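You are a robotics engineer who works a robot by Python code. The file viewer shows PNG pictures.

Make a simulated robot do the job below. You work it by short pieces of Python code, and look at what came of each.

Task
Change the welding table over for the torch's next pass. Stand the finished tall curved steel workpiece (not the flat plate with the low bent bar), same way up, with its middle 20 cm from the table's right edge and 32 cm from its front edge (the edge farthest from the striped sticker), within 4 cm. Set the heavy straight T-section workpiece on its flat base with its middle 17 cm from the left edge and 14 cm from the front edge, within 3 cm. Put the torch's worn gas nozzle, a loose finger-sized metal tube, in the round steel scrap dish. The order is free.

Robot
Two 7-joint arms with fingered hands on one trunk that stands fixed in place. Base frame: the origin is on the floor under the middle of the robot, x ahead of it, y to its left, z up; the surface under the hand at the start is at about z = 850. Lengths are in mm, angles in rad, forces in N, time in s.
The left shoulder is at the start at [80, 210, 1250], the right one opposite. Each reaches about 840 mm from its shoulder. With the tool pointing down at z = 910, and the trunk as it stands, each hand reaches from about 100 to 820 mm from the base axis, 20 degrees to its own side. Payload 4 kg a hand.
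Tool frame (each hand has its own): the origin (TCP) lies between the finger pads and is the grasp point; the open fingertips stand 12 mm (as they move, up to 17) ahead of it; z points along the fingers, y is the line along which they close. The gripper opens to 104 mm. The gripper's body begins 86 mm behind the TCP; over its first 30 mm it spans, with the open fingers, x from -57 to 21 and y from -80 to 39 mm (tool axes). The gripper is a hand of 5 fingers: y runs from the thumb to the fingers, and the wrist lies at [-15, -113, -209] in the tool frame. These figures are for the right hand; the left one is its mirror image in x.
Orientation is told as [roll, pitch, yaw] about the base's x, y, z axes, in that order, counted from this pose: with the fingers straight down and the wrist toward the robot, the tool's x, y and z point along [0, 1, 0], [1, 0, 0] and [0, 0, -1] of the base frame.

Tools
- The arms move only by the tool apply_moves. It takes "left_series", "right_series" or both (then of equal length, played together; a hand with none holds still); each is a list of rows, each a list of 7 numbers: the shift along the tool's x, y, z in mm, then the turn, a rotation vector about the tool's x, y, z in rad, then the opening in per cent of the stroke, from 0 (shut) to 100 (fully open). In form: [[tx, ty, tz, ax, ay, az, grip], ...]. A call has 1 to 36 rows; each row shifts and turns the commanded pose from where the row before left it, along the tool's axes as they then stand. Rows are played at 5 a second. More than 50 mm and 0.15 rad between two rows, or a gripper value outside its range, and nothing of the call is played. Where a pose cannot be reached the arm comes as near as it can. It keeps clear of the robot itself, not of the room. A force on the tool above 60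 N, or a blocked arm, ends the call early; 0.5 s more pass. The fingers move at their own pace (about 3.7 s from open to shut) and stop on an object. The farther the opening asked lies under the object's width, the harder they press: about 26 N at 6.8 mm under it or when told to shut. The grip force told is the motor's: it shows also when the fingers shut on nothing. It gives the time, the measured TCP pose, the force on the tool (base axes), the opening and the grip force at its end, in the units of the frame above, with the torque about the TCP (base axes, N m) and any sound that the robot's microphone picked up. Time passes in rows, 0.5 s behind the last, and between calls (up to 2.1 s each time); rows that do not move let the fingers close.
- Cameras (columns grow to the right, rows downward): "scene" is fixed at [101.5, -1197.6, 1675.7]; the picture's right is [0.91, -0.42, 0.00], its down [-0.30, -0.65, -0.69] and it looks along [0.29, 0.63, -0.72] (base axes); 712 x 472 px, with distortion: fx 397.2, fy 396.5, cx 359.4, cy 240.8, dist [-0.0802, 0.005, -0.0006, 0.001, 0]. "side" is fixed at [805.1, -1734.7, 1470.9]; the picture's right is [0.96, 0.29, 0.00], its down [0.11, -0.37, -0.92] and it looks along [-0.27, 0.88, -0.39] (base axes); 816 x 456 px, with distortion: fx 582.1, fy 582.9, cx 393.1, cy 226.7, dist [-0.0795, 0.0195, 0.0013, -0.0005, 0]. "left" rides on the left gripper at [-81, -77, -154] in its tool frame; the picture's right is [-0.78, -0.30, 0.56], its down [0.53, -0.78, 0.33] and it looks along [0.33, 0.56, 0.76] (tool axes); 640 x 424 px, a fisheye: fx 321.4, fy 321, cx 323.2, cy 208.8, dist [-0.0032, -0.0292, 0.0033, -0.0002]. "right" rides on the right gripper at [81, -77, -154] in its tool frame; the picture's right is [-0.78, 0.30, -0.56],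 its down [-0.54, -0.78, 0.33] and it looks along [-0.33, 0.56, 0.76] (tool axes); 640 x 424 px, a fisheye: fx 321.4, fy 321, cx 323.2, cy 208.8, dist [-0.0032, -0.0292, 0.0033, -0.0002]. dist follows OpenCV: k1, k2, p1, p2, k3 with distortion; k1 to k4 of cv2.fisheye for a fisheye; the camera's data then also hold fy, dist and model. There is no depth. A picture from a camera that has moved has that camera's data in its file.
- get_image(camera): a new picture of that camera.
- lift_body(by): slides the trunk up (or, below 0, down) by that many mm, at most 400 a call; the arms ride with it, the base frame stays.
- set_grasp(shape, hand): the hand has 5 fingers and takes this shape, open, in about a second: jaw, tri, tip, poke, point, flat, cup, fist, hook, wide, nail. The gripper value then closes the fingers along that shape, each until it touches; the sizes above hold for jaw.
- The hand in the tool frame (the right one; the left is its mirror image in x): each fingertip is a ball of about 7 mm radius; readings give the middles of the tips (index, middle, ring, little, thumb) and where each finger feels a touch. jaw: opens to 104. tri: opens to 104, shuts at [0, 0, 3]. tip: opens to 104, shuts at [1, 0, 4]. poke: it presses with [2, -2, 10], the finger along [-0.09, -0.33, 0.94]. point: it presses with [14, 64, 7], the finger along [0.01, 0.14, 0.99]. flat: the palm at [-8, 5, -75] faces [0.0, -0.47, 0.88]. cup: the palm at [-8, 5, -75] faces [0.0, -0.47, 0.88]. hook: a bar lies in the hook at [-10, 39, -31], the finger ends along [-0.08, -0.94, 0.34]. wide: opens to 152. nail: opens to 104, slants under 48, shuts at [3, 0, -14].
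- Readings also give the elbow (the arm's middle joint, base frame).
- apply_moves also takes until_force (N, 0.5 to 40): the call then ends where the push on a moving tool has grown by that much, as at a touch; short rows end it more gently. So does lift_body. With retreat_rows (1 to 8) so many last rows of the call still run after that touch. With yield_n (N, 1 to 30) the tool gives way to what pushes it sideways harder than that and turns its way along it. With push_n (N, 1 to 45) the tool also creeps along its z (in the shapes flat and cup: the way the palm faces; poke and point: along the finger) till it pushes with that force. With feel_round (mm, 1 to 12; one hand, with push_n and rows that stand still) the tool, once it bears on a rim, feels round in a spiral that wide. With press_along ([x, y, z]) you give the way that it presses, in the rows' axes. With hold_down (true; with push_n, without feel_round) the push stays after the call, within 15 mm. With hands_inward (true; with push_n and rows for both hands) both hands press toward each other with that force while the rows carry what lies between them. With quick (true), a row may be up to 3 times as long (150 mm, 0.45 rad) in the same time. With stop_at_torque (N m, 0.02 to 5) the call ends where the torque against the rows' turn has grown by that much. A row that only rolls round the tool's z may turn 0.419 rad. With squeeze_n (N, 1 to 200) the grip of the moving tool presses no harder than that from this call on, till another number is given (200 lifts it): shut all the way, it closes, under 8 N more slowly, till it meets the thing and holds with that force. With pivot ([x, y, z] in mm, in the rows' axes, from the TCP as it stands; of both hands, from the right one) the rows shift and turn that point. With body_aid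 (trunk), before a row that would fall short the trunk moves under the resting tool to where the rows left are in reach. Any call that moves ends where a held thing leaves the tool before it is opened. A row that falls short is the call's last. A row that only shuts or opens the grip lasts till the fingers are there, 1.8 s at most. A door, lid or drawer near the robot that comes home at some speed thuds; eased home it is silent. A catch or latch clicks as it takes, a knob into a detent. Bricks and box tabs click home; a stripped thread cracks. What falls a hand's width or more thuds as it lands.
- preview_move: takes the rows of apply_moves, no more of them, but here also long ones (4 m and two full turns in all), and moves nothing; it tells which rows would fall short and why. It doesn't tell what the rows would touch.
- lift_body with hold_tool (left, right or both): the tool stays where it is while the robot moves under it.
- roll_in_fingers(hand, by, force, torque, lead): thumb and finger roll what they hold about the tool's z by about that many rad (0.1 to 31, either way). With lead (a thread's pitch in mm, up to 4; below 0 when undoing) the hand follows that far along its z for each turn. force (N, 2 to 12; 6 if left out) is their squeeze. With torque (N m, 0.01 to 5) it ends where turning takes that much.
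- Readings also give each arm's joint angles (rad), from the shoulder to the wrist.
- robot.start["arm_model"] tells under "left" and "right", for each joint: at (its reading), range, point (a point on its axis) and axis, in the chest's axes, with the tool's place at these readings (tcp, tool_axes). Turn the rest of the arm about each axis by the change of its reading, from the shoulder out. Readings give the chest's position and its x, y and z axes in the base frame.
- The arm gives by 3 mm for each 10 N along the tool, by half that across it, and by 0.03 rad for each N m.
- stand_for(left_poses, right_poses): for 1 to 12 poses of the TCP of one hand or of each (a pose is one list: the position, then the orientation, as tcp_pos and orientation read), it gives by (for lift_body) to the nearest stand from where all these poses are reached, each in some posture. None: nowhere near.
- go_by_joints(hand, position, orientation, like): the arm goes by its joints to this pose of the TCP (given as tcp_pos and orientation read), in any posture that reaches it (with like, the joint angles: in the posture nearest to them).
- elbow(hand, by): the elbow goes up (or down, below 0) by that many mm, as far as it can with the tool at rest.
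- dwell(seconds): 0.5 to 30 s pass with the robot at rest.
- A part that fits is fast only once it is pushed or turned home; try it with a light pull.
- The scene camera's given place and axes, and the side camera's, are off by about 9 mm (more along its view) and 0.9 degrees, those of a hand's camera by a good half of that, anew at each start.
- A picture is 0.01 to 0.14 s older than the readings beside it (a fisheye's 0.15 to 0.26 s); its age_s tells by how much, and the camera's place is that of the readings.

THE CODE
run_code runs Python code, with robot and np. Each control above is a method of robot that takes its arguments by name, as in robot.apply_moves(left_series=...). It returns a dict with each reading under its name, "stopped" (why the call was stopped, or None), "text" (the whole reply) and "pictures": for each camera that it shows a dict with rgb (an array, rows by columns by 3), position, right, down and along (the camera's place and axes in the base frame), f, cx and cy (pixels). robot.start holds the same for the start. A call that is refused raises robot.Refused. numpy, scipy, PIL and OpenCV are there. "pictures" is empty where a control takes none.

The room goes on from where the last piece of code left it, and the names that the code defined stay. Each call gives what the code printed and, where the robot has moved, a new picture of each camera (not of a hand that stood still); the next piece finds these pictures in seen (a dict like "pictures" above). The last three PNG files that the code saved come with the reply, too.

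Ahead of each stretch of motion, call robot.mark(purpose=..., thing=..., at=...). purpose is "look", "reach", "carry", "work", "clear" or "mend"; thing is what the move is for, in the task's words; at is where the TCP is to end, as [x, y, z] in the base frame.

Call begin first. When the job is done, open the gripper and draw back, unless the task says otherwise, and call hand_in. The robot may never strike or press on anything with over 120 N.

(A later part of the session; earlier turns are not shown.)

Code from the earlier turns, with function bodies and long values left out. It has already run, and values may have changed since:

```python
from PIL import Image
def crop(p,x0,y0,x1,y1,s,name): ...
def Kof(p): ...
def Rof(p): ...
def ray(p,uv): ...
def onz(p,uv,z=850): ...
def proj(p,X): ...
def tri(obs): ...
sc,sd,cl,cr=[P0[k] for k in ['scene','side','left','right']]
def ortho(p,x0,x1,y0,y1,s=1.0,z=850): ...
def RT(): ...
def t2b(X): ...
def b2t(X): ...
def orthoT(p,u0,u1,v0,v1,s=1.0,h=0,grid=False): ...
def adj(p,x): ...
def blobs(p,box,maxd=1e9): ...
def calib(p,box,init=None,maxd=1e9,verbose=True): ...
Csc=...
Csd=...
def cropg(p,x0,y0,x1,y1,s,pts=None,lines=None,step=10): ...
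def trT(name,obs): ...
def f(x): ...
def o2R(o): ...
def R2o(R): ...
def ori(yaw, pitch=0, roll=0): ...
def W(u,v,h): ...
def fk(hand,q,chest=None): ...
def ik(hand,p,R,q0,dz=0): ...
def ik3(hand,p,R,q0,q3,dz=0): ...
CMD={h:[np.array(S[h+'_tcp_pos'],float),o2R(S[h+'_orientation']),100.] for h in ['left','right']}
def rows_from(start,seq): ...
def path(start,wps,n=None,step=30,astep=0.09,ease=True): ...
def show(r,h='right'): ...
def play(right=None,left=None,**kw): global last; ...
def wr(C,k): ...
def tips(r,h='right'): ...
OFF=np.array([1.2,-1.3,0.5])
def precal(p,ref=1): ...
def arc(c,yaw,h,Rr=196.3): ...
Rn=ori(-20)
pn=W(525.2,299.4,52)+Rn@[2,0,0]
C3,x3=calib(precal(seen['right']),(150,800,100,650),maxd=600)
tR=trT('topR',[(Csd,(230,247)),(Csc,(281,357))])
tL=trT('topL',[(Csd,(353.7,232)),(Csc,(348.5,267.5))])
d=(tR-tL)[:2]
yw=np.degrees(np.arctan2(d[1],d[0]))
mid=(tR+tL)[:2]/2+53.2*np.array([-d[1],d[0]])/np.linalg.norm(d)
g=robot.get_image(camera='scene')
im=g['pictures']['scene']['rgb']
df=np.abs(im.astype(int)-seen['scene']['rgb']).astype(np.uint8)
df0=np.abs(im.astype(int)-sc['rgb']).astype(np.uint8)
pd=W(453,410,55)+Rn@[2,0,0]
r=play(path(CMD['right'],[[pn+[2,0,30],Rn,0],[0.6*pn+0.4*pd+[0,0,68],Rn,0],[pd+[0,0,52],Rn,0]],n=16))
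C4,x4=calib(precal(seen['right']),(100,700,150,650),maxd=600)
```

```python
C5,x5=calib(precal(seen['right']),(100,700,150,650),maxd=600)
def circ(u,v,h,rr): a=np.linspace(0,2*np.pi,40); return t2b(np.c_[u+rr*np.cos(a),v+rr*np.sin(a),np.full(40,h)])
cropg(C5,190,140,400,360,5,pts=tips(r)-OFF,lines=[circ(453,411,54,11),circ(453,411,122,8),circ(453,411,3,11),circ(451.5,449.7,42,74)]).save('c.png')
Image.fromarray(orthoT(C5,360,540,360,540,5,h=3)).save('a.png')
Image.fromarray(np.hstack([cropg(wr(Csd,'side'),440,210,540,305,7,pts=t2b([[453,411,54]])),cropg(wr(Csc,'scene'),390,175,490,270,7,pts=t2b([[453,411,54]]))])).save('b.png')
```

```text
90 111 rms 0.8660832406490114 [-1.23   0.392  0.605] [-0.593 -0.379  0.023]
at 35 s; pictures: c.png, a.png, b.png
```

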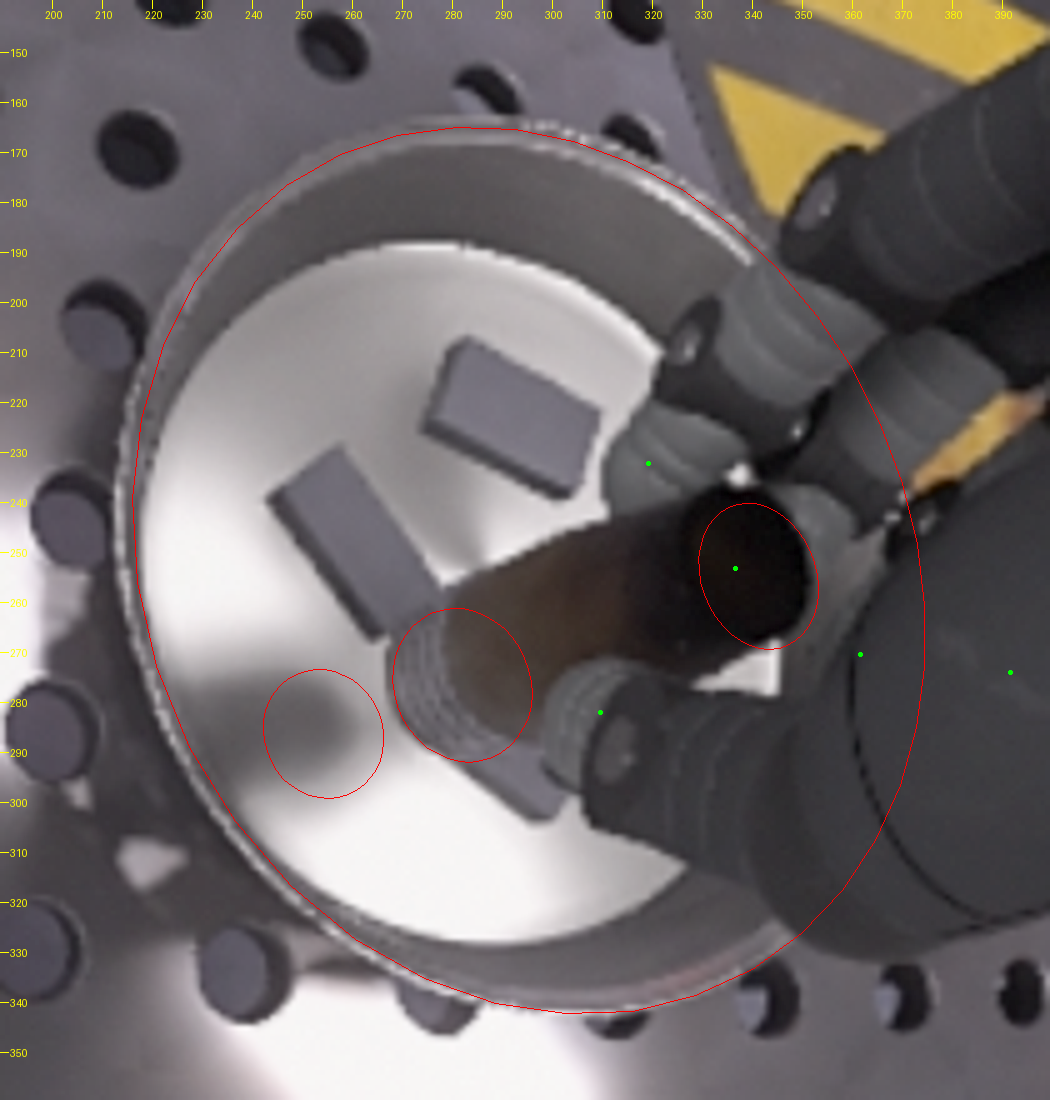

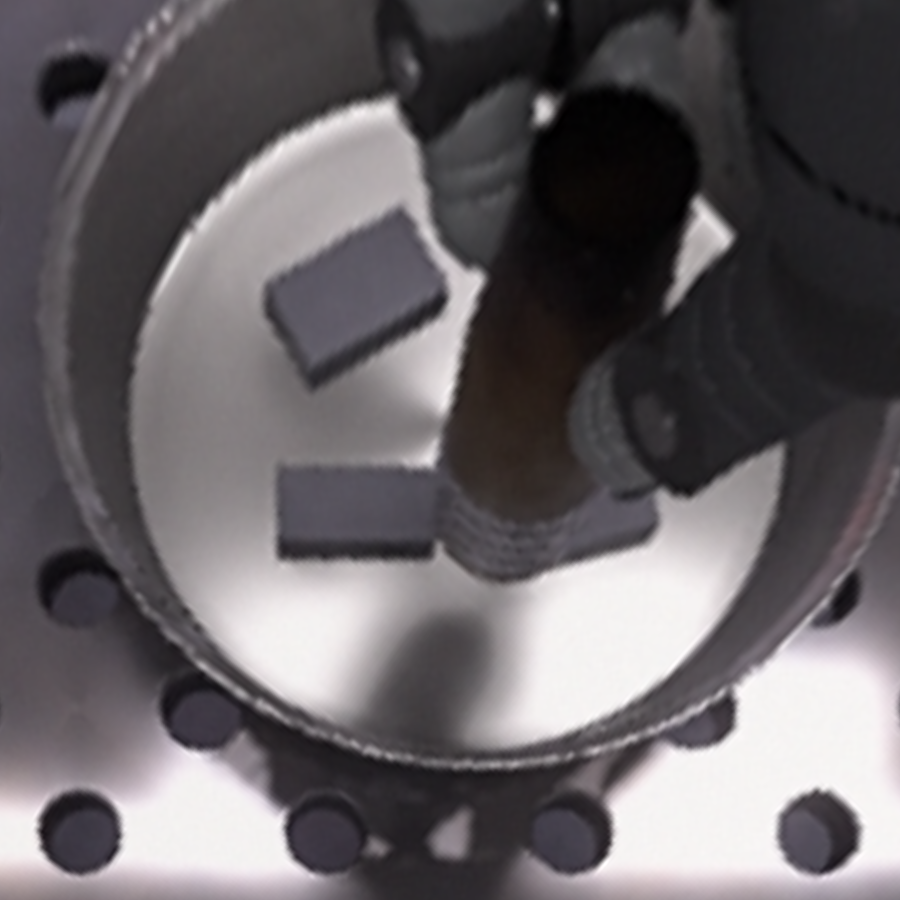

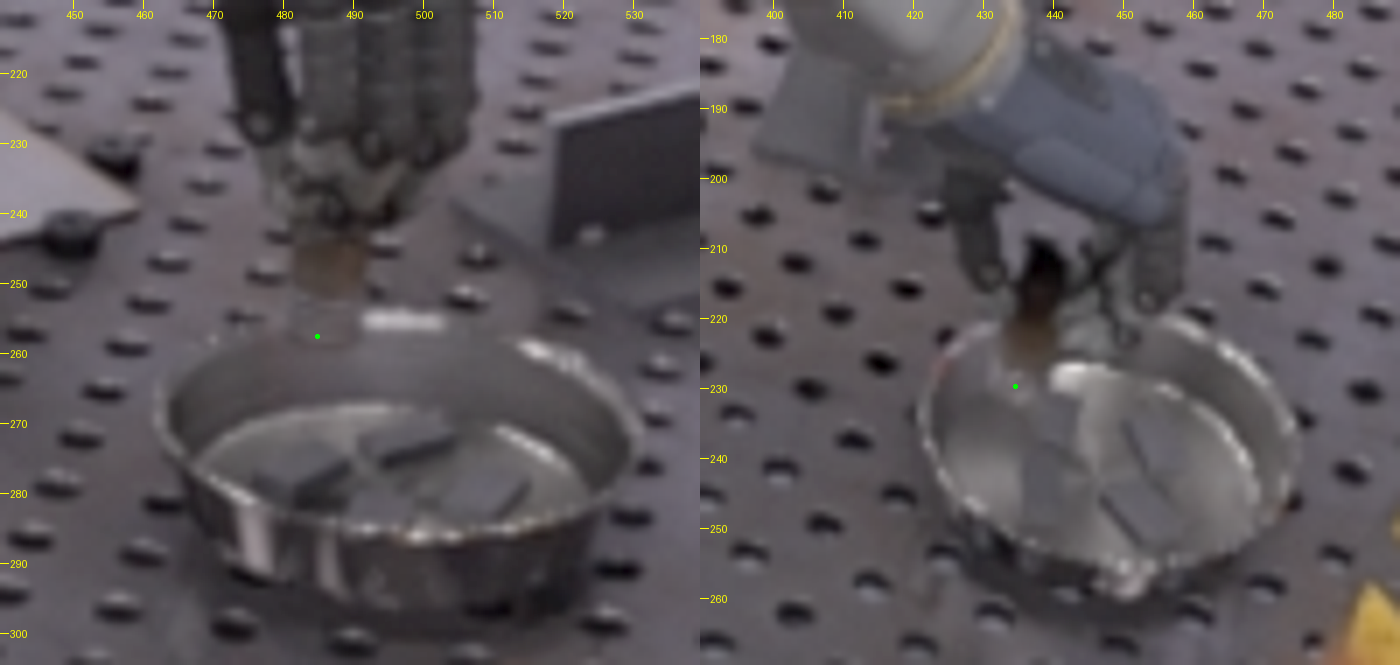

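```python
pd2=pd+RT()@[0.5,-2.5,0]
robot.mark(purpose='carry',thing='worn gas nozzle',at=pd2.tolist())
seq=path(CMD['right'],[[pd2+[0,0,7],Rn,0]],n=7)
seq+=path(seq[-1],[[pd2+[0,0,-3],Rn,0]],n=7,ease=False)
r=play(seq,until_force=2.5)
```

```text
t 37.7 stopped stopped in row 6 (right hand): the force on the tool changed by as much as was asked; the commanded pose now lies on the row's line, as far along as the tool got
right_tcp_pos: [642.8, -575.2, 922.0]
right_orientation: [0.001, -0.002, -0.351]
right_wrist_force: [0.3, -0.3, 1.4]
right_torque: [0.01, -0.03, -0.01]
right_gripper_width: 13.3
right_grip_force: 8.3
right_shape: jaw
right_fingertips: [[6.6, 16.7, 4.3], [-11.6, 11.3, 3.7], [-28.7, 7.8, 0.1], [-42.4, 9.2, -12.9], [1.6, -15.1, 2.7]]
right_touch: [[6.3, 10.7, 3.7], [-5.8, 7.9, 3.1], -, -, [1.8, -10.4, 3.6]]
right_joint angles: [0.417, 1.445, 1.92, 0.485, 1.777, 0.773, 2.358]
right_elbow: [358.8, -314.8, 1220.2]
right joints allow a turn about the tool's z of: [0.349, -0.349]
trunk travel left (down, up): [-625.0, 215.0]
chest position: [4.4, -0.7, 1250.1]
stopped in row 6 (right hand): the force on the tool changed by as much as was asked; the commanded pose now lies on the row's line, as far along as the tool got
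table [450.6 409.2  71.5] cmd [ 642.8 -575.2  922. ] [ 0.001 -0.002 -0.351]
at 38 s; pictures: scene, right, side
```

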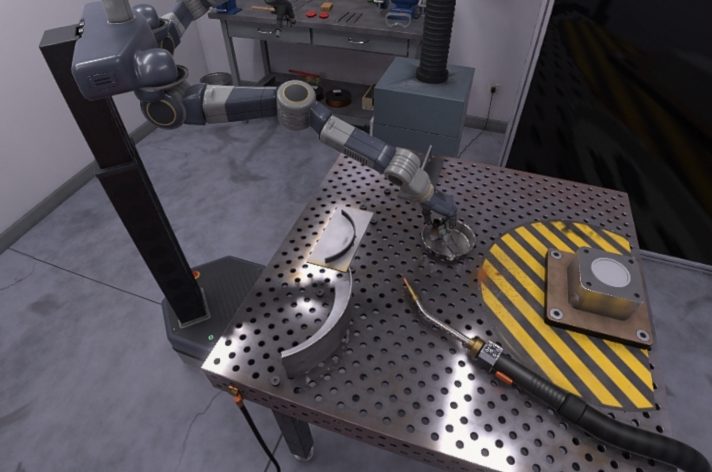

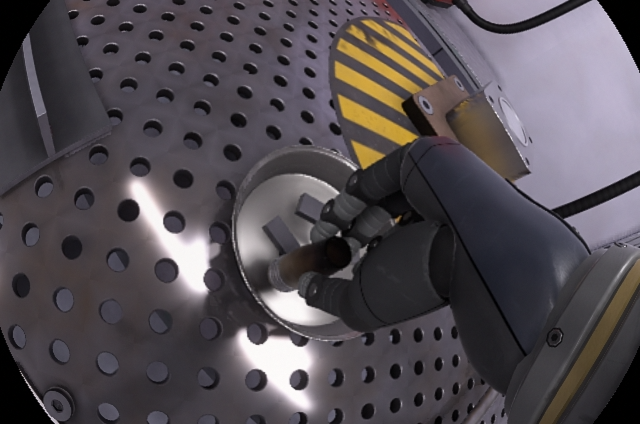

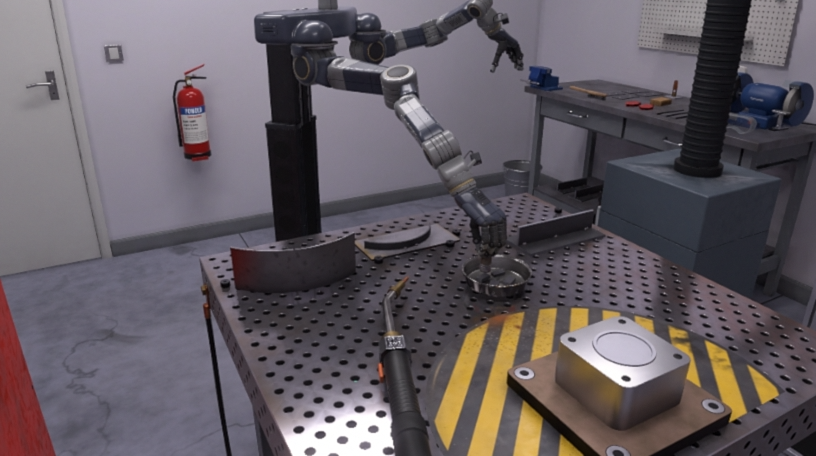

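```python
p,R,_=CMD['right']
r=play(path(CMD['right'],[[p+[0,0,-20],R,0]],n=10,ease=False),until_force=3.5)
```

```text
t 38.9 stopped stopped in row 3 (right hand): the force on the tool changed by as much as was asked; the commanded pose now lies on the row's line, as far along as the tool got
right_tcp_pos: [642.0, -574.6, 923.0]
right_orientation: [0.001, -0.002, -0.351]
right_wrist_force: [-0.1, -0.2, 0.4]
right_torque: [0.0, -0.01, 0.02]
right_gripper_width: 12.5
right_grip_force: 8.6
right_shape: jaw
right_fingertips: [[6.6, 16.7, 4.3], [-11.6, 11.3, 3.7], [-28.7, 7.8, 0.1], [-42.4, 9.2, -12.9], [1.6, -15.1, 2.7]]
right_touch: [[6.0, 10.8, 4.5], [-6.8, 8.8, 5.7], -, -, [1.0, -10.2, 3.9]]
right_joint angles: [0.415, 1.445, 1.922, 0.487, 1.777, 0.773, 2.358]
right_elbow: [359.9, -313.4, 1219.2]
right joints allow a turn about the tool's z of: [0.349, -0.349]
trunk travel left (down, up): [-625.0, 215.0]
chest position: [4.1, -0.3, 1250.1]
stopped in row 3 (right hand): the force on the tool changed by as much as was asked; the commanded pose now lies on the row's line, as far along as the tool got
table [450.8 408.2  72.5] cmd [ 642.  -574.6  923. ] [ 0.001 -0.002 -0.351]
at 39 s; pictures: scene, side
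```

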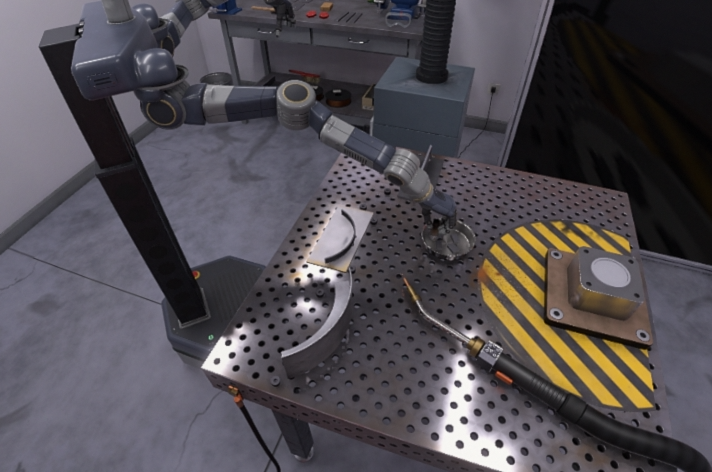

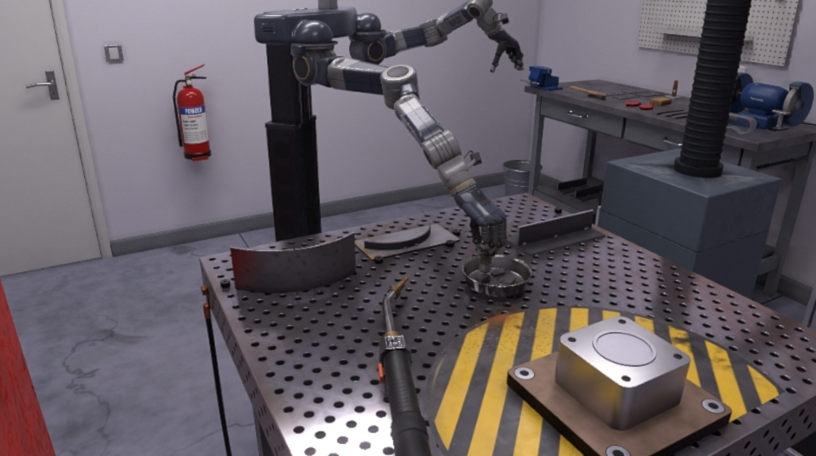

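```python
g=robot.get_image(camera='right')['pictures']['right']
C6,x6=calib(precal(g),(100,700,150,650),maxd=600)
cropg(C6,225,170,365,330,7).save('a.png')
cropg(C4,285,50,405,170,8).save('b.png')
Image.fromarray(np.hstack([cropg(wr(Csd,'side'),455,230,535,305,9),cropg(wr(Csc,'scene'),405,195,485,270,9)])).save('c.png')
trT('scrap top FL',[(C3,(294,115)),(C5,(245,238))])
trT('scrap top BL',[(C3,(303.5,111)),(C5,(257.5,228.5))])
trT('scrap2 top',[(C3,(322,101.5)),(C5,(283,206.5))])
```

```text
69 90 rms 0.954721414931707 [-1.222  1.214 -0.581] [-0.597 -0.36   0.026]
scrap top FL [415.7 420.6  23.7] [ 674.4 -557.3  873.7] [array([0.3, 0.1]), array([-0.3, -0.2])]
scrap top BL [415.6 434.9  24. ] [ 684.5 -567.4  874. ] [array([ 0.1, -0. ]), array([-0.1, -0.1])]
scrap2 top [413.2 468.8  23.6] [ 710.1 -589.8  873.6] [array([-0.1, -0.1]), array([0.1, 0. ])]
at 39 s; pictures: a.png, b.png, c.png
```

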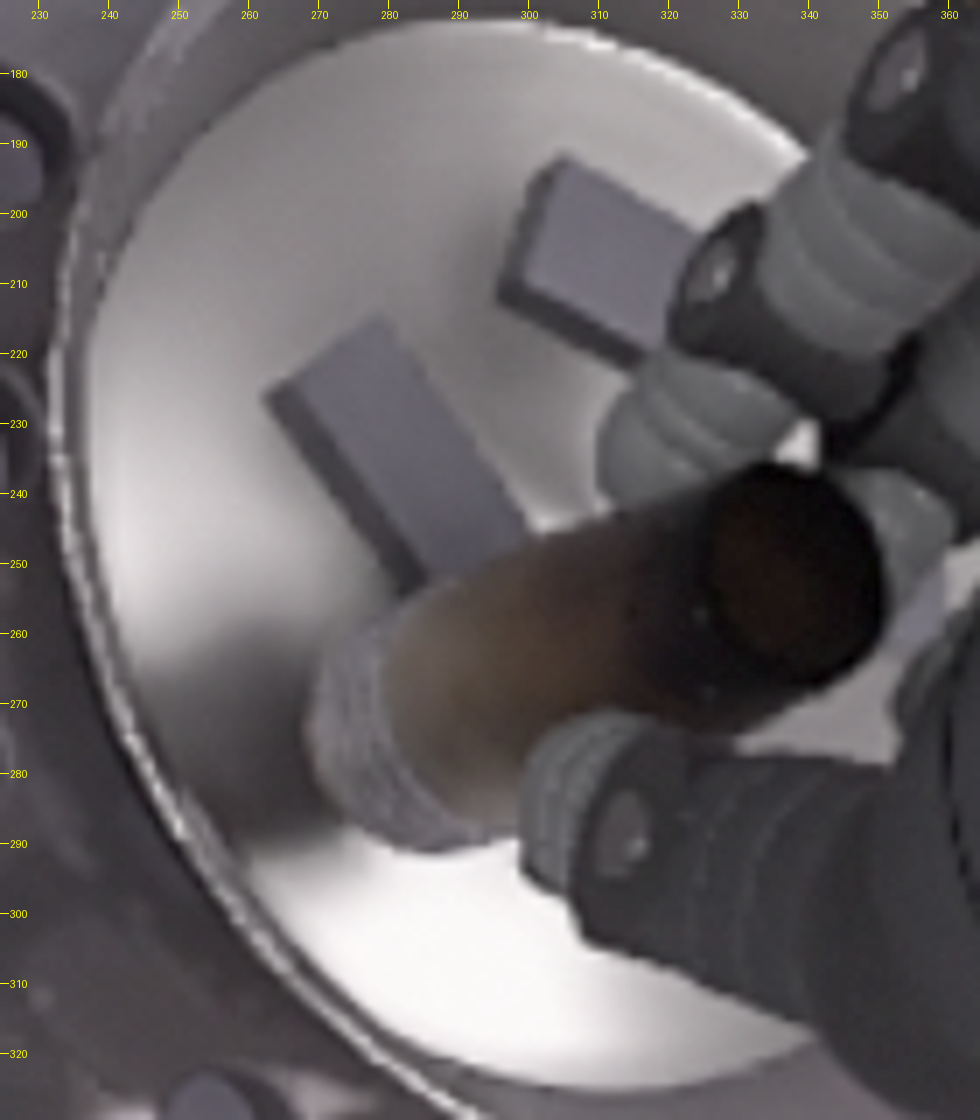

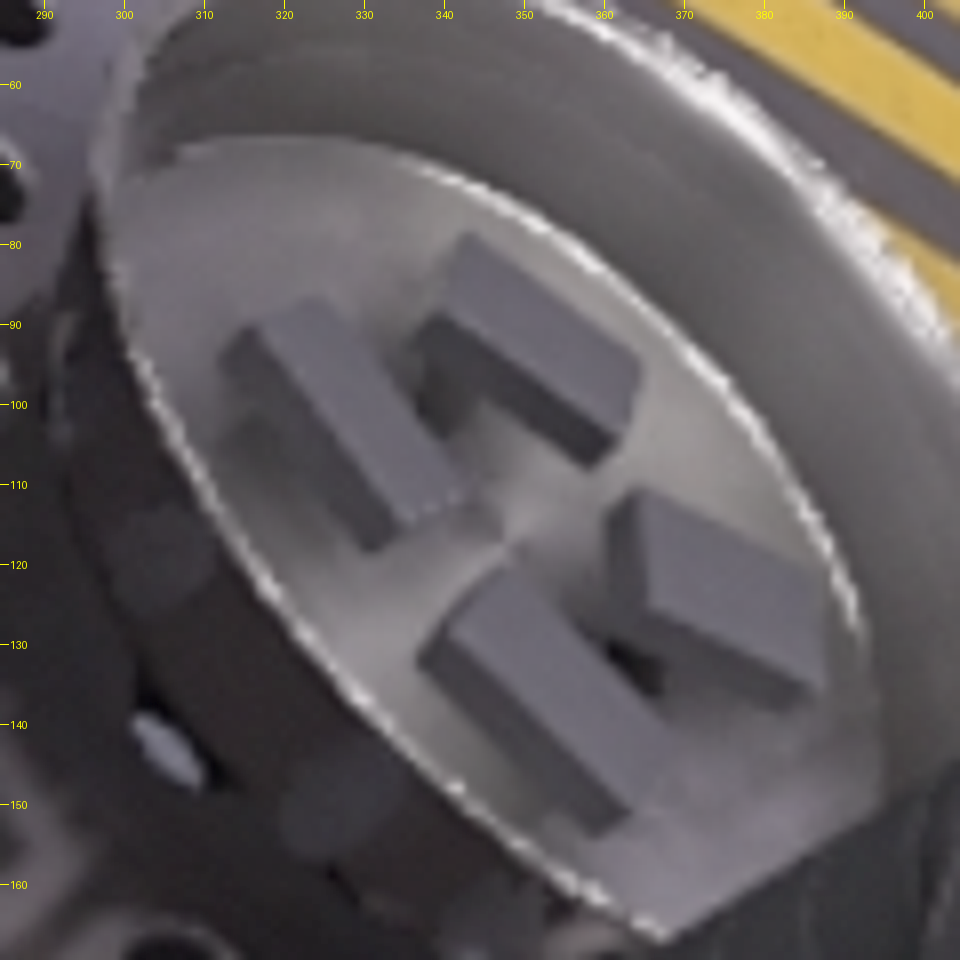

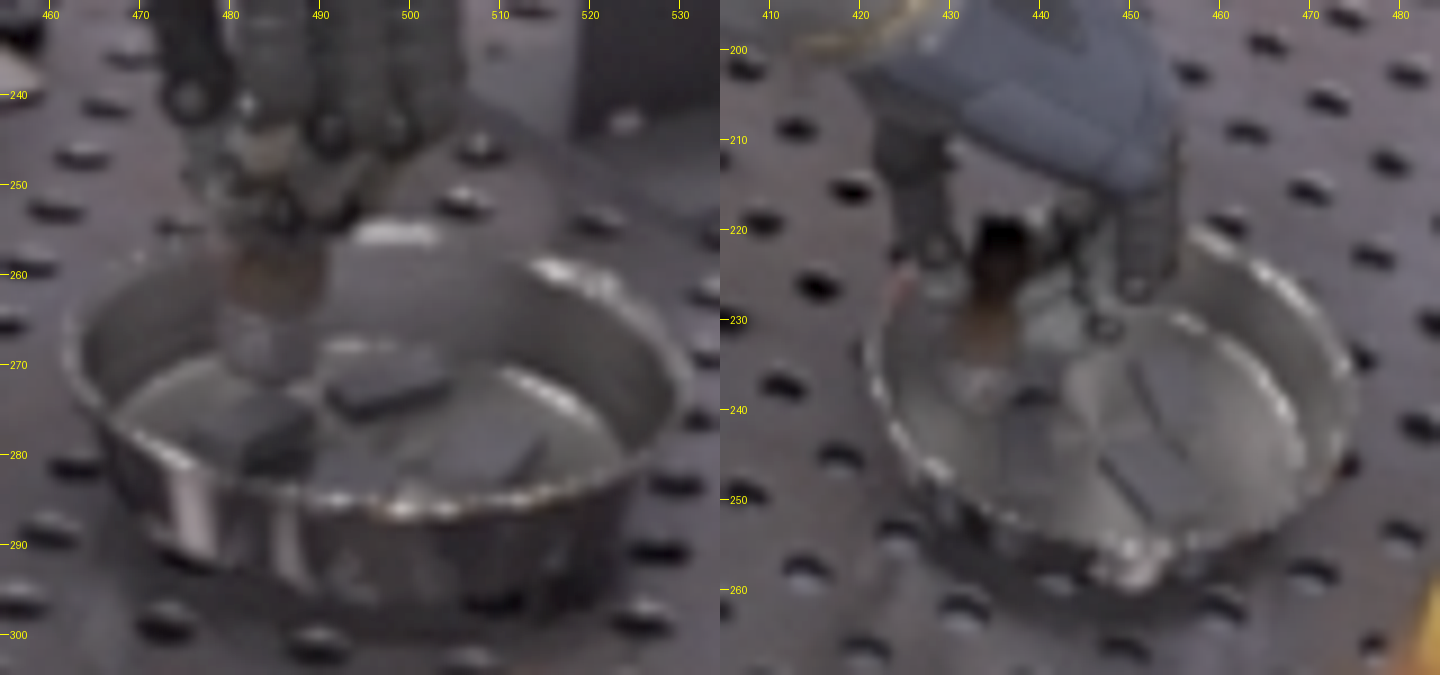

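```python
trT('scrap bot FL',[(C4,(311.5,95)),(C6,(261.8,226.3))])
trT('scrap top FL',[(C4,(316,90)),(C6,(264.5,224.5))])
for s_ in [[(316,90),(323.5,86),(343,111),(335.5,115)],[(341,127),(347.5,120),(369,144),(364,150.5)],[(339.5,88),(343,78),(364.5,94),(362,104.5)],[(364.5,110),(387,122),(387,135),(365.5,125.5)]]:
    print(b2t(onz(C4,s_,874))[:,:2].round().tolist())
print('nozzle top',b2t(onz(C6,(338,251.5),850+89.5)))
q0=np.array(r['right_joint angles'])
for yaw in [-35,-20,0,20]:
  for pitch,roll in [(0,-35),(0,-45),(20,-35),(25,-45),(35,-20),(40,0),(30,30)]:
    R=ori(yaw,pitch,roll);p=W(451,446,66)
    q,e,pts=ik('right',p,R,q0)
    print(yaw,pitch,roll,'tilt',round(np.degrees(np.arccos(-R[2,2]))),q.round(2),round(e,1),'wr',b2t(pts[5]).round(),'cam',b2t(p+R@[81,-77,-154]).round(),'dir',(-R[:,2]@RT())[:2].round(2))
```

```text
scrap bot FL [415.1 423.2  14.6] [ 676.6 -558.8  864.6] [array([-0.2, -0.1]), array([0.4, 0.1])]
scrap top FL [415.5 420.3  24.4] [ 674.4 -557.   874.4] [array([-0.6, -0.3]), array([0.9, 0.2])]
[[416.0, 421.0], [414.0, 434.0], [444.0, 435.0], [445.0, 422.0]]
[[457.0, 419.0], [454.0, 432.0], [483.0, 438.0], [485.0, 426.0]]
[[422.0, 453.0], [413.0, 469.0], [437.0, 483.0], [446.0, 467.0]]
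[[453.0, 465.0], [475.0, 486.0], [486.0, 472.0], [467.0, 450.0]]
nozzle top [448.673 407.037  89.5  ]
-35 0 -35 tilt 35 [0.2  1.24 1.26 0.54 1.57 0.68 2.95] 58.8 wr [417. 277. 264.] cam [312. 345. 146.] dir [-0.56 -0.1 ]
-35 0 -45 tilt 45 [0.16 1.17 1.12 0.59 1.57 0.71 2.95] 75.4 wr [402. 265. 257.] cam [301. 343. 118.] dir [-0.7  -0.13]
-35 20 -35 tilt 40 [0.12 1.13 1.35 0.66 1.57 0.29 2.95] 19.6 wr [424. 250. 213.] cam [341. 301. 117.] dir [-0.47 -0.43]
-35 25 -45 tilt 50 [ 0.21  1.34  2.33  0.5   2.02 -0.37  1.4 ] 0.0 wr [397. 244. 177.] cam [344. 291.  85.] dir [-0.56 -0.53]
-35 35 -20 tilt 40 [0.22 0.88 0.89 0.74 2.81 0.16 2.44] 0.0 wr [467. 234. 171.] cam [375. 280. 116.] dir [-0.17 -0.61]
-35 40 0 tilt 40 [0.31 0.83 0.66 0.69 2.81 0.09 2.95] 30.3 wr [472. 235. 156.] cam [399. 278. 135.] dir [ 0.11 -0.63]
-35 30 30 tilt 41 [0.51 1.38 2.48 0.63 2.81 0.59 1.46] 0.0 wr [561. 262. 167.] cam [454. 302. 189.] dir [ 0.51 -0.42]
-20 0 -35 tilt 35 [0.31 1.25 1.16 0.31 1.57 0.62 2.95] 9.9 wr [410. 292. 249.] cam [344. 312. 146.] dir [-0.52 -0.24]
-20 0 -45 tilt 45 [0.23 1.16 1.03 0.44 1.57 0.6  2.95] 24.0 wr [396. 272. 235.] cam [333. 307. 118.] dir [-0.64 -0.3 ]
-20 20 -35 tilt 40 [0.16 1.12 1.38 0.68 2.52 0.27 1.88] 0.0 wr [456. 253. 204.] cam [383. 277. 117.] dir [-0.34 -0.54]
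-20 25 -45 tilt 50 [0.19 0.92 0.94 0.71 2.65 0.19 2.06] 0.0 wr [451. 237. 177.] cam [388. 269.  85.] dir [-0.4  -0.66]
-20 35 -20 tilt 40 [0.46 1.44 2.52 0.67 2.81 0.54 0.54] 23.1 wr [534. 263. 187.] cam [421. 266. 116.] dir [-0.01 -0.64]
-20 40 0 tilt 40 [0.55 1.37 2.52 0.59 2.81 0.7  0.85] 12.8 wr [566. 264. 161.] cam [445. 270. 135.] dir [ 0.27 -0.58]
-20 30 30 tilt 41 [0.71 1.26 2.4  0.27 2.43 0.72 1.76] 0.0 wr [605. 296. 167.] cam [492. 308. 189.] dir [ 0.6  -0.27]
0 0 -35 tilt 35 [0.3  1.34 1.79 0.47 1.72 0.43 1.98] 0.0 wr [456. 291. 246.] cam [397. 284. 146.] dir [-0.4  -0.41]
0 0 -45 tilt 45 [0.2  1.29 1.71 0.55 1.68 0.28 2.02] 0.0 wr [435. 270. 225.] cam [389. 276. 118.] dir [-0.5 -0.5]
0 20 -35 tilt 40 [0.31 1.32 1.95 0.68 2.81 0.59 0.78] 0.0 wr [522. 267. 204.] cam [445. 264. 117.] dir [-0.14 -0.62]
0 25 -45 tilt 50 [0.43 1.44 2.52 0.72 2.81 0.61 0.02] 3.5 wr [525. 252. 180.] cam [453. 258.  85.] dir [-0.15 -0.75]
0 35 -20 tilt 40 [0.57 1.3  2.23 0.47 2.72 0.84 0.75] 0.0 wr [586. 282. 172.] cam [485. 267. 116.] dir [ 0.21 -0.6 ]
0 40 0 tilt 40 [0.81 1.18 2.46 0.08 2.38 0.84 1.16] 2.2 wr [618. 300. 155.] cam [506. 279. 135.] dir [ 0.46 -0.45]
0 30 30 tilt 41 [0.83 1.23 2.29 0.08 2.28 0.95 1.85] 41.6 wr [636. 311. 183.] cam [537. 330. 189.] dir [ 0.66 -0.05]
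20 0 -35 tilt 35 [0.41 1.38 1.94 0.47 2.11 0.62 1.2 ] 0.0 wr [509. 302. 246.] cam [456. 275. 146.] dir [-0.24 -0.52]
20 0 -45 tilt 45 [0.27 1.27 1.67 0.64 2.59 0.56 0.97] 0.0 wr [496. 276. 225.] cam [451. 265. 118.] dir [-0.3  -0.64]
20 20 -35 tilt 40 [0.59 1.33 2.16 0.39 2.43 0.84 0.68] 0.0 wr [580. 302. 204.] cam [508. 273. 117.] dir [ 0.08 -0.63]
20 25 -45 tilt 50 [0.58 1.3  2.17 0.45 2.65 0.91 0.34] 0.0 wr [587. 286. 177.] cam [518. 271.  85.] dir [ 0.11 -0.76]
20 35 -20 tilt 40 [0.82 1.22 2.33 0.08 2.3  1.01 0.89] 24.7 wr [627. 310. 181.] cam [545. 290. 116.] dir [ 0.4  -0.49]
20 40 0 tilt 40 [0.85 1.22 2.31 0.08 2.35 1.1  1.19] 53.5 wr [643. 307. 176.] cam [560. 308. 135.] dir [ 0.58 -0.27]
20 30 30 tilt 41 [0.85 1.26 2.18 0.08 2.28 1.18 1.79] 95.3 wr [647. 317. 203.] cam [572. 367. 189.] dir [0.64 0.18]
at 39 s; pictures: none, as the robot has not moved
```

```python
for yaw in [0,10,20]:
    Rl=ori(yaw,0,-60); dl=(-Rl[:,2]@RT())[:2]; dl/=np.linalg.norm(dl)
    c=np.array([451,448])+dl*10
    seq=path(CMD['right'],[[W(450,418,84),ori(-20+(yaw+20)*.25,0,-15),0],[W(c[0],c[1],66),Rl,0]],n=16)
    print(yaw,robot.preview_move(right_series=rows_from(CMD['right'],seq+[[W(c[0],c[1],50),Rl,0]]))['text'])
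    q=q0.copy()
    for i,(p,R,g) in enumerate(seq):
        q,e,pts=ik('right',p,R,q)
        if i%3==0: print(q.round(2),round(e,1),b2t(p+R@[81,-77,-154]).round(),b2t(pts[5]).round(),b2t(pts[3]).round())
```

```text
0 every row is in reach
right fingertips at the last pose, as now bent (base frame): [[685.0, -594.0, 891.0], [680.0, -602.0, 908.0], [677.0, -608.0, 924.0], [679.0, -605.0, 943.0], [654.0, -596.0, 897.0]]
[0.41 1.44 1.9  0.46 1.75 0.76 2.38] 0.0 [407. 304. 226.] [507. 312. 284.] [465.  26. 367.]
[0.34 1.44 1.83 0.51 1.69 0.7  2.35] 0.0 [391. 296. 218.] [481. 305. 291.] [446.  15. 366.]
[0.23 1.4  1.77 0.58 1.66 0.55 2.27] 0.0 [377. 283. 188.] [451. 286. 278.] [420.  -3. 353.]
[0.14 1.32 1.69 0.63 1.61 0.38 2.24] 0.0 [370. 272. 147.] [425. 265. 250.] [402. -24. 328.]
[0.1  1.2  1.54 0.63 1.48 0.24 2.4 ] 0.0 [372. 266. 105.] [409. 249. 214.] [400. -41. 291.]
[0.11 1.07 1.27 0.58 1.31 0.22 2.74] 0.0 [376. 265.  73.] [402. 239. 184.] [415. -53. 251.]
10 every row is in reach
right fingertips at the last pose, as now bent (base frame): [[683.0, -591.0, 892.0], [680.0, -600.0, 908.0], [678.0, -606.0, 924.0], [679.0, -603.0, 943.0], [653.0, -598.0, 897.0]]
[0.41 1.44 1.9  0.46 1.75 0.76 2.37] 0.0 [407. 304. 226.] [508. 312. 284.] [466.  26. 367.]
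[0.35 1.44 1.85 0.5  1.71 0.71 2.29] 0.0 [395. 294. 218.] [485. 306. 291.] [448.  17. 367.]
[0.24 1.42 1.83 0.62 1.76 0.55 2.07] 0.0 [388. 278. 187.] [462. 286. 277.] [422.  -1. 360.]
[0.15 1.37 1.83 0.71 1.96 0.35 1.69] 0.0 [391. 263. 146.] [447. 262. 248.] [402. -19. 344.]
[0.09 1.21 1.62 0.74 2.42 0.26 1.32] 0.0 [400. 256. 104.] [440. 244. 213.] [397. -42. 296.]
[0.09 1.06 1.35 0.72 2.74 0.21 1.19] 0.0 [409. 255.  73.] [439. 234. 184.] [412. -58. 248.]
20 right hand would fall short: row 15, 17 (row 15: joint 5 at its end (1 is at the shoulder); short by 3.0 mm and 0.052 rad; another posture of the arm reaches the last pose; with body_aid the robot looks for a place from which the rows are in reach)
right fingertips at the last pose, as now bent (base frame): [[681.0, -588.0, 891.0], [679.0, -598.0, 907.0], [678.0, -604.0, 924.0], [679.0, -601.0, 943.0], [653.0, -601.0, 897.0]]
[0.42 1.44 1.9  0.46 1.76 0.76 2.36] 0.0 [408. 303. 226.] [508. 312. 284.] [467.  26. 367.]
[0.36 1.45 1.86 0.5  1.73 0.71 2.23] 0.0 [400. 292. 218.] [489. 307. 291.] [451.  19. 368.]
[0.26 1.44 1.89 0.64 1.85 0.56 1.87] 0.0 [400. 273. 187.] [474. 286. 276.] [425.   3. 366.]
[0.17 1.38 1.86 0.75 2.27 0.44 1.29] 0.0 [412. 257. 145.] [469. 261. 247.] [406. -15. 348.]
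[0.12 1.22 1.66 0.8  2.81 0.43 0.83] 0.0 [429. 251. 103.] [471. 244. 212.] [402. -36. 298.]
[ 0.34  1.49  2.52  0.75  2.81  0.39 -0.27] 18.8 [444. 251.  73.] [485. 249. 198.] [453.  21. 391.]
at 39 s; pictures: scene, side
```

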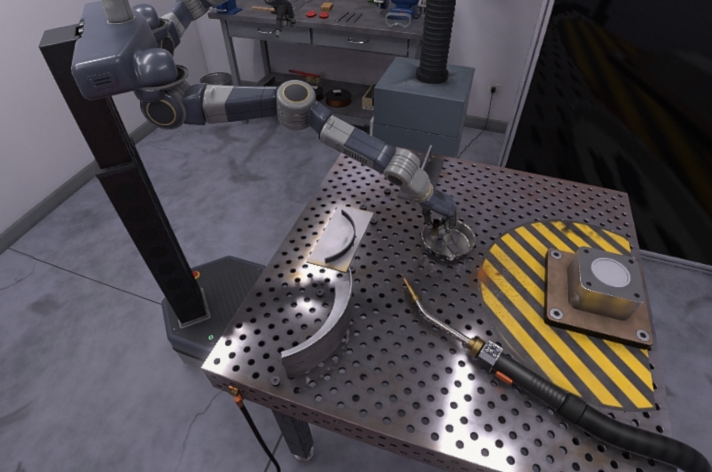

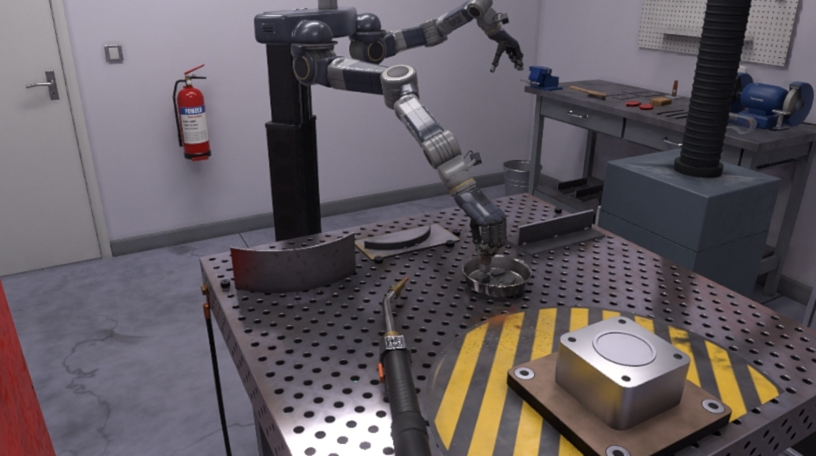

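```python
Rl=ori(5,0,-60); dl=(-Rl[:,2]@RT())[:2]; dl/=np.linalg.norm(dl)
c=np.array([451,448])+dl*11
robot.mark(purpose='carry',thing='worn gas nozzle',at=W(c[0],c[1],55).tolist())
r=play(path(CMD['right'],[[W(450,414,84),ori(-14,0,-15),0],[W(c[0],c[1],66),Rl,0]],n=17))
if not r['stopped']:
    r=play(path(CMD['right'],[[W(c[0],c[1],48),Rl,0]],n=9,ease=False),until_force=2.5)
```

```text
t 43.3 stopped None
right_tcp_pos: [668.4, -593.0, 915.6]
right_orientation: [-1.053, -0.003, 0.086]
right_wrist_force: [0.4, 0.7, -0.8]
right_torque: [0.0, 0.0, 0.03]
right_gripper_width: 12.4
right_grip_force: 8.0
right_shape: jaw
right_fingertips: [[6.6, 16.7, 4.3], [-11.6, 11.0, 4.0], [-28.7, 7.8, 0.1], [-42.4, 9.2, -12.9], [1.6, -15.1, 2.7]]
right_touch: [[6.8, 11.1, 3.8], [-6.2, 9.0, 4.6], -, -, [2.2, -9.4, 3.4]]
right_joint angles: [0.072, 1.129, 1.539, 0.689, 2.246, 0.093, 1.534]
right_elbow: [351.5, -211.0, 1121.9]
right joints allow a turn about the tool's z of: [0.873, -0.873]
trunk travel left (down, up): [-625.0, 215.0]
chest position: [4.4, -0.2, 1250.1]
table [445.  439.9  65.1] cmd [ 668.9 -592.   916.5] [-1.047  0.     0.087]
t 45.8 stopped stopped in row 9 (right hand): the force on the tool changed by as much as was asked; the commanded pose now lies on the row's line, as far along as the tool got
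right_tcp_pos: [668.9, -593.5, 901.5]
right_orientation: [-1.055, -0.002, 0.085]
right_wrist_force: [0.2, -0.8, 1.0]
right_torque: [-0.06, 0.02, 0.0]
right_gripper_width: 12.5
right_grip_force: 8.2
right_shape: jaw
right_fingertips: [[6.6, 16.7, 4.3], [-10.9, 11.8, 4.0], [-28.7, 7.8, 0.1], [-42.4, 9.2, -12.9], [-0.7, -14.7, 2.7]]
right_touch: [[5.2, 10.9, 3.8], [-6.3, 9.7, 10.2], -, -, [2.2, -9.6, 4.1]]
right_joint angles: [0.096, 1.129, 1.597, 0.637, 2.196, 0.038, 1.529]
right_elbow: [352.2, -215.1, 1122.1]
right joints allow a turn about the tool's z of: [0.873, -0.873]
trunk travel left (down, up): [-625.0, 215.0]
chest position: [4.2, 0.0, 1250.1]
stopped in row 9 (right hand): the force on the tool changed by as much as was asked; the commanded pose now lies on the row's line, as far along as the tool got
table [445.  440.6  51. ] cmd [ 668.9 -593.5  901.5] [-1.055 -0.002  0.085]
at 46 s; pictures: scene, right, side
```

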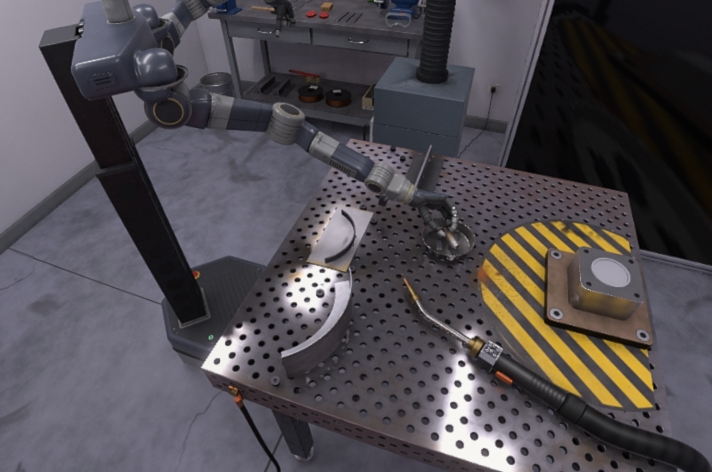

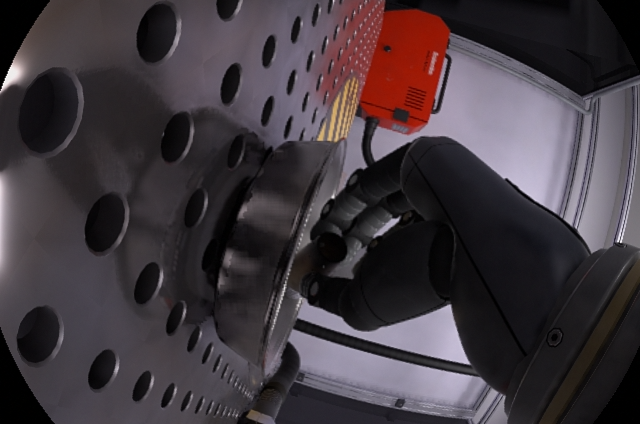

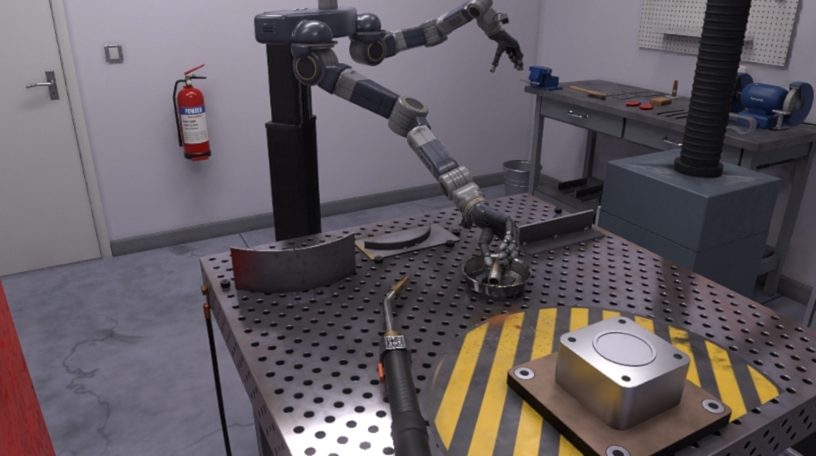

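```python
p,R,_=CMD['right']
robot.mark(purpose='clear',thing='worn gas nozzle',at=(p+[0,0,45]).tolist())
r=play([[p,R,24],[p,R,36]])
print(r['right_gripper_width'],r.get('right_touch'))
if not r['stopped'] and r['right_gripper_width']>32 and 'right_touch' not in r:
    r=play(path(CMD['right'],[[p+[-3,0,45],ori(3,0,-50),40]],n=5))
```

```text
t 47.5 stopped None
right_tcp_pos: [669.2, -593.6, 901.4]
right_orientation: [-1.053, -0.001, 0.086]
right_wrist_force: [0.3, -0.7, 0.7]
right_mean force: [0.18, 0.06, 0.01]
right_torque: [0.0, -0.02, 0.0]
right_gripper_width: 35.6
right_grip_force: 0.1
right_shape: jaw
right_fingertips: [[5.4, 26.1, 4.6], [-10.6, 25.8, 4.1], [-28.1, 26.5, -0.3], [-42.9, 28.2, -11.4], [-0.2, -26.5, 2.3]]
right_joint angles: [0.096, 1.129, 1.597, 0.637, 2.196, 0.04, 1.531]
right_elbow: [352.2, -215.1, 1122.1]
right joints allow a turn about the tool's z of: [0.873, -0.873]
trunk travel left (down, up): [-625.0, 215.0]
chest position: [4.3, -0.1, 1250.1]
table [444.9 440.9  50.9] cmd [ 668.9 -593.5  901.5] [-1.055 -0.002  0.085]
35.6 None
t 49.1 stopped None
right_tcp_pos: [665.0, -593.6, 947.4]
right_orientation: [-0.872, 0.008, 0.054]
right_wrist_force: [0.1, 0.4, 0.2]
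right_torque: [-0.03, 0.01, -0.01]
right_gripper_width: 40.2
right_grip_force: 0.0
right_shape: jaw
right_fingertips: [[6.5, 26.6, 4.5], [-11.3, 27.2, 3.6], [-27.8, 27.6, -0.5], [-42.6, 30.4, -11.7], [0.8, -29.2, 3.1]]
right_joint angles: [0.079, 1.297, 1.663, 0.771, 2.098, 0.311, 1.587]
right_elbow: [371.4, -212.9, 1171.7]
right joints allow a turn about the tool's z of: [1.222, -0.873]
trunk travel left (down, up): [-625.0, 215.0]
chest position: [4.4, -0.2, 1250.1]
table [447.8 437.9  96.9] cmd [ 665.9 -593.5  946.5] [-0.873  0.     0.052]
at 49 s; pictures: scene, right, side
```

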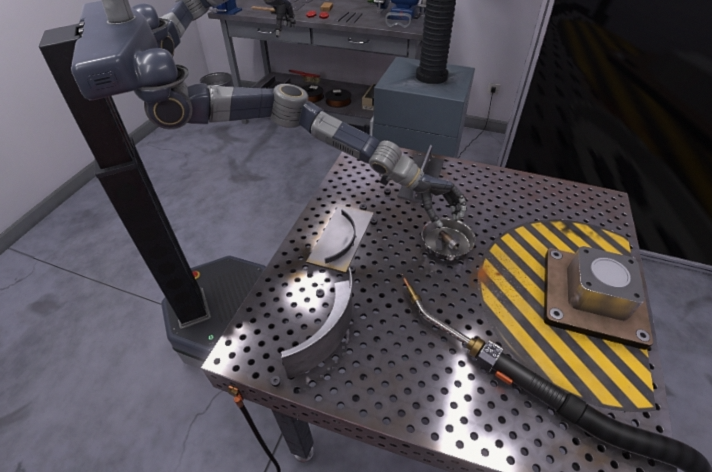

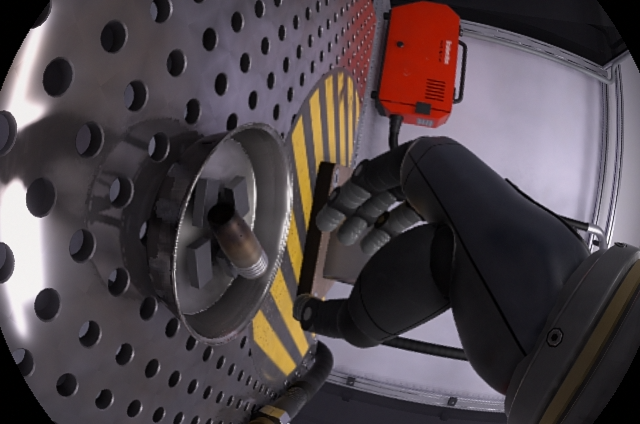

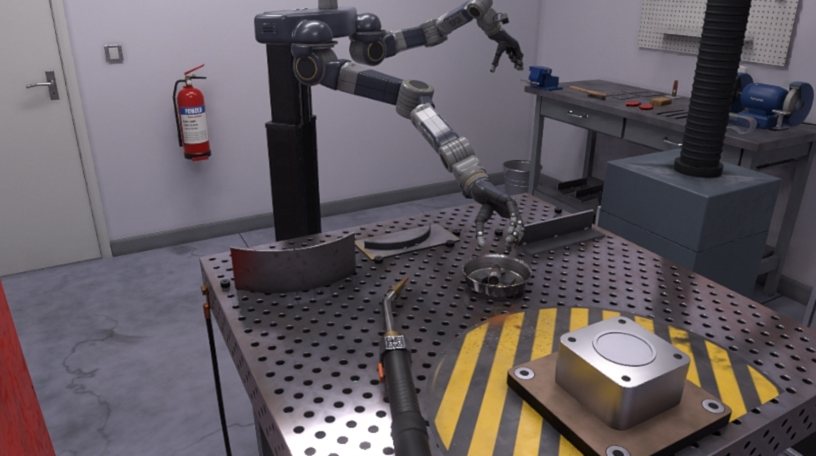

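```python
Rc2=ori(-53)
pc2=W(835.8,274.5,76)
robot.mark(purpose='mend',thing='tall curved steel workpiece',at=pc2.tolist())
r=play(path(CMD['right'],[[W(610,360,155),ori(-22,0,-22),42],[pc2+[0,0,56],Rc2,42]],n=22))
```

```text
t 53.9 stopped None
right_tcp_pos: [275.3, -753.3, 981.0]
right_orientation: [-0.002, 0.008, -0.917]
right_wrist_force: [0.2, -0.4, -0.6]
right_torque: [0.0, 0.0, -0.02]
right_gripper_width: 42.2
right_grip_force: 0.0
right_shape: jaw
right_fingertips: [[5.8, 28.4, 4.5], [-11.0, 28.7, 4.3], [-28.4, 28.9, -0.1], [-43.8, 31.4, -11.9], [0.8, -29.2, 3.1]]
right_joint angles: [0.777, 1.621, 1.873, 1.162, 2.025, 1.025, 1.895]
right_elbow: [306.9, -407.5, 1269.6]
right joints allow a turn about the tool's z of: [0.698, -1.222]
trunk travel left (down, up): [-625.0, 215.0]
chest position: [2.1, -1.6, 1249.6]
table [836.9 276.6 130.5] cmd [ 274.6 -751.   982.5] [ 0.     0.    -0.925]
at 54 s; pictures: scene, right, side
```

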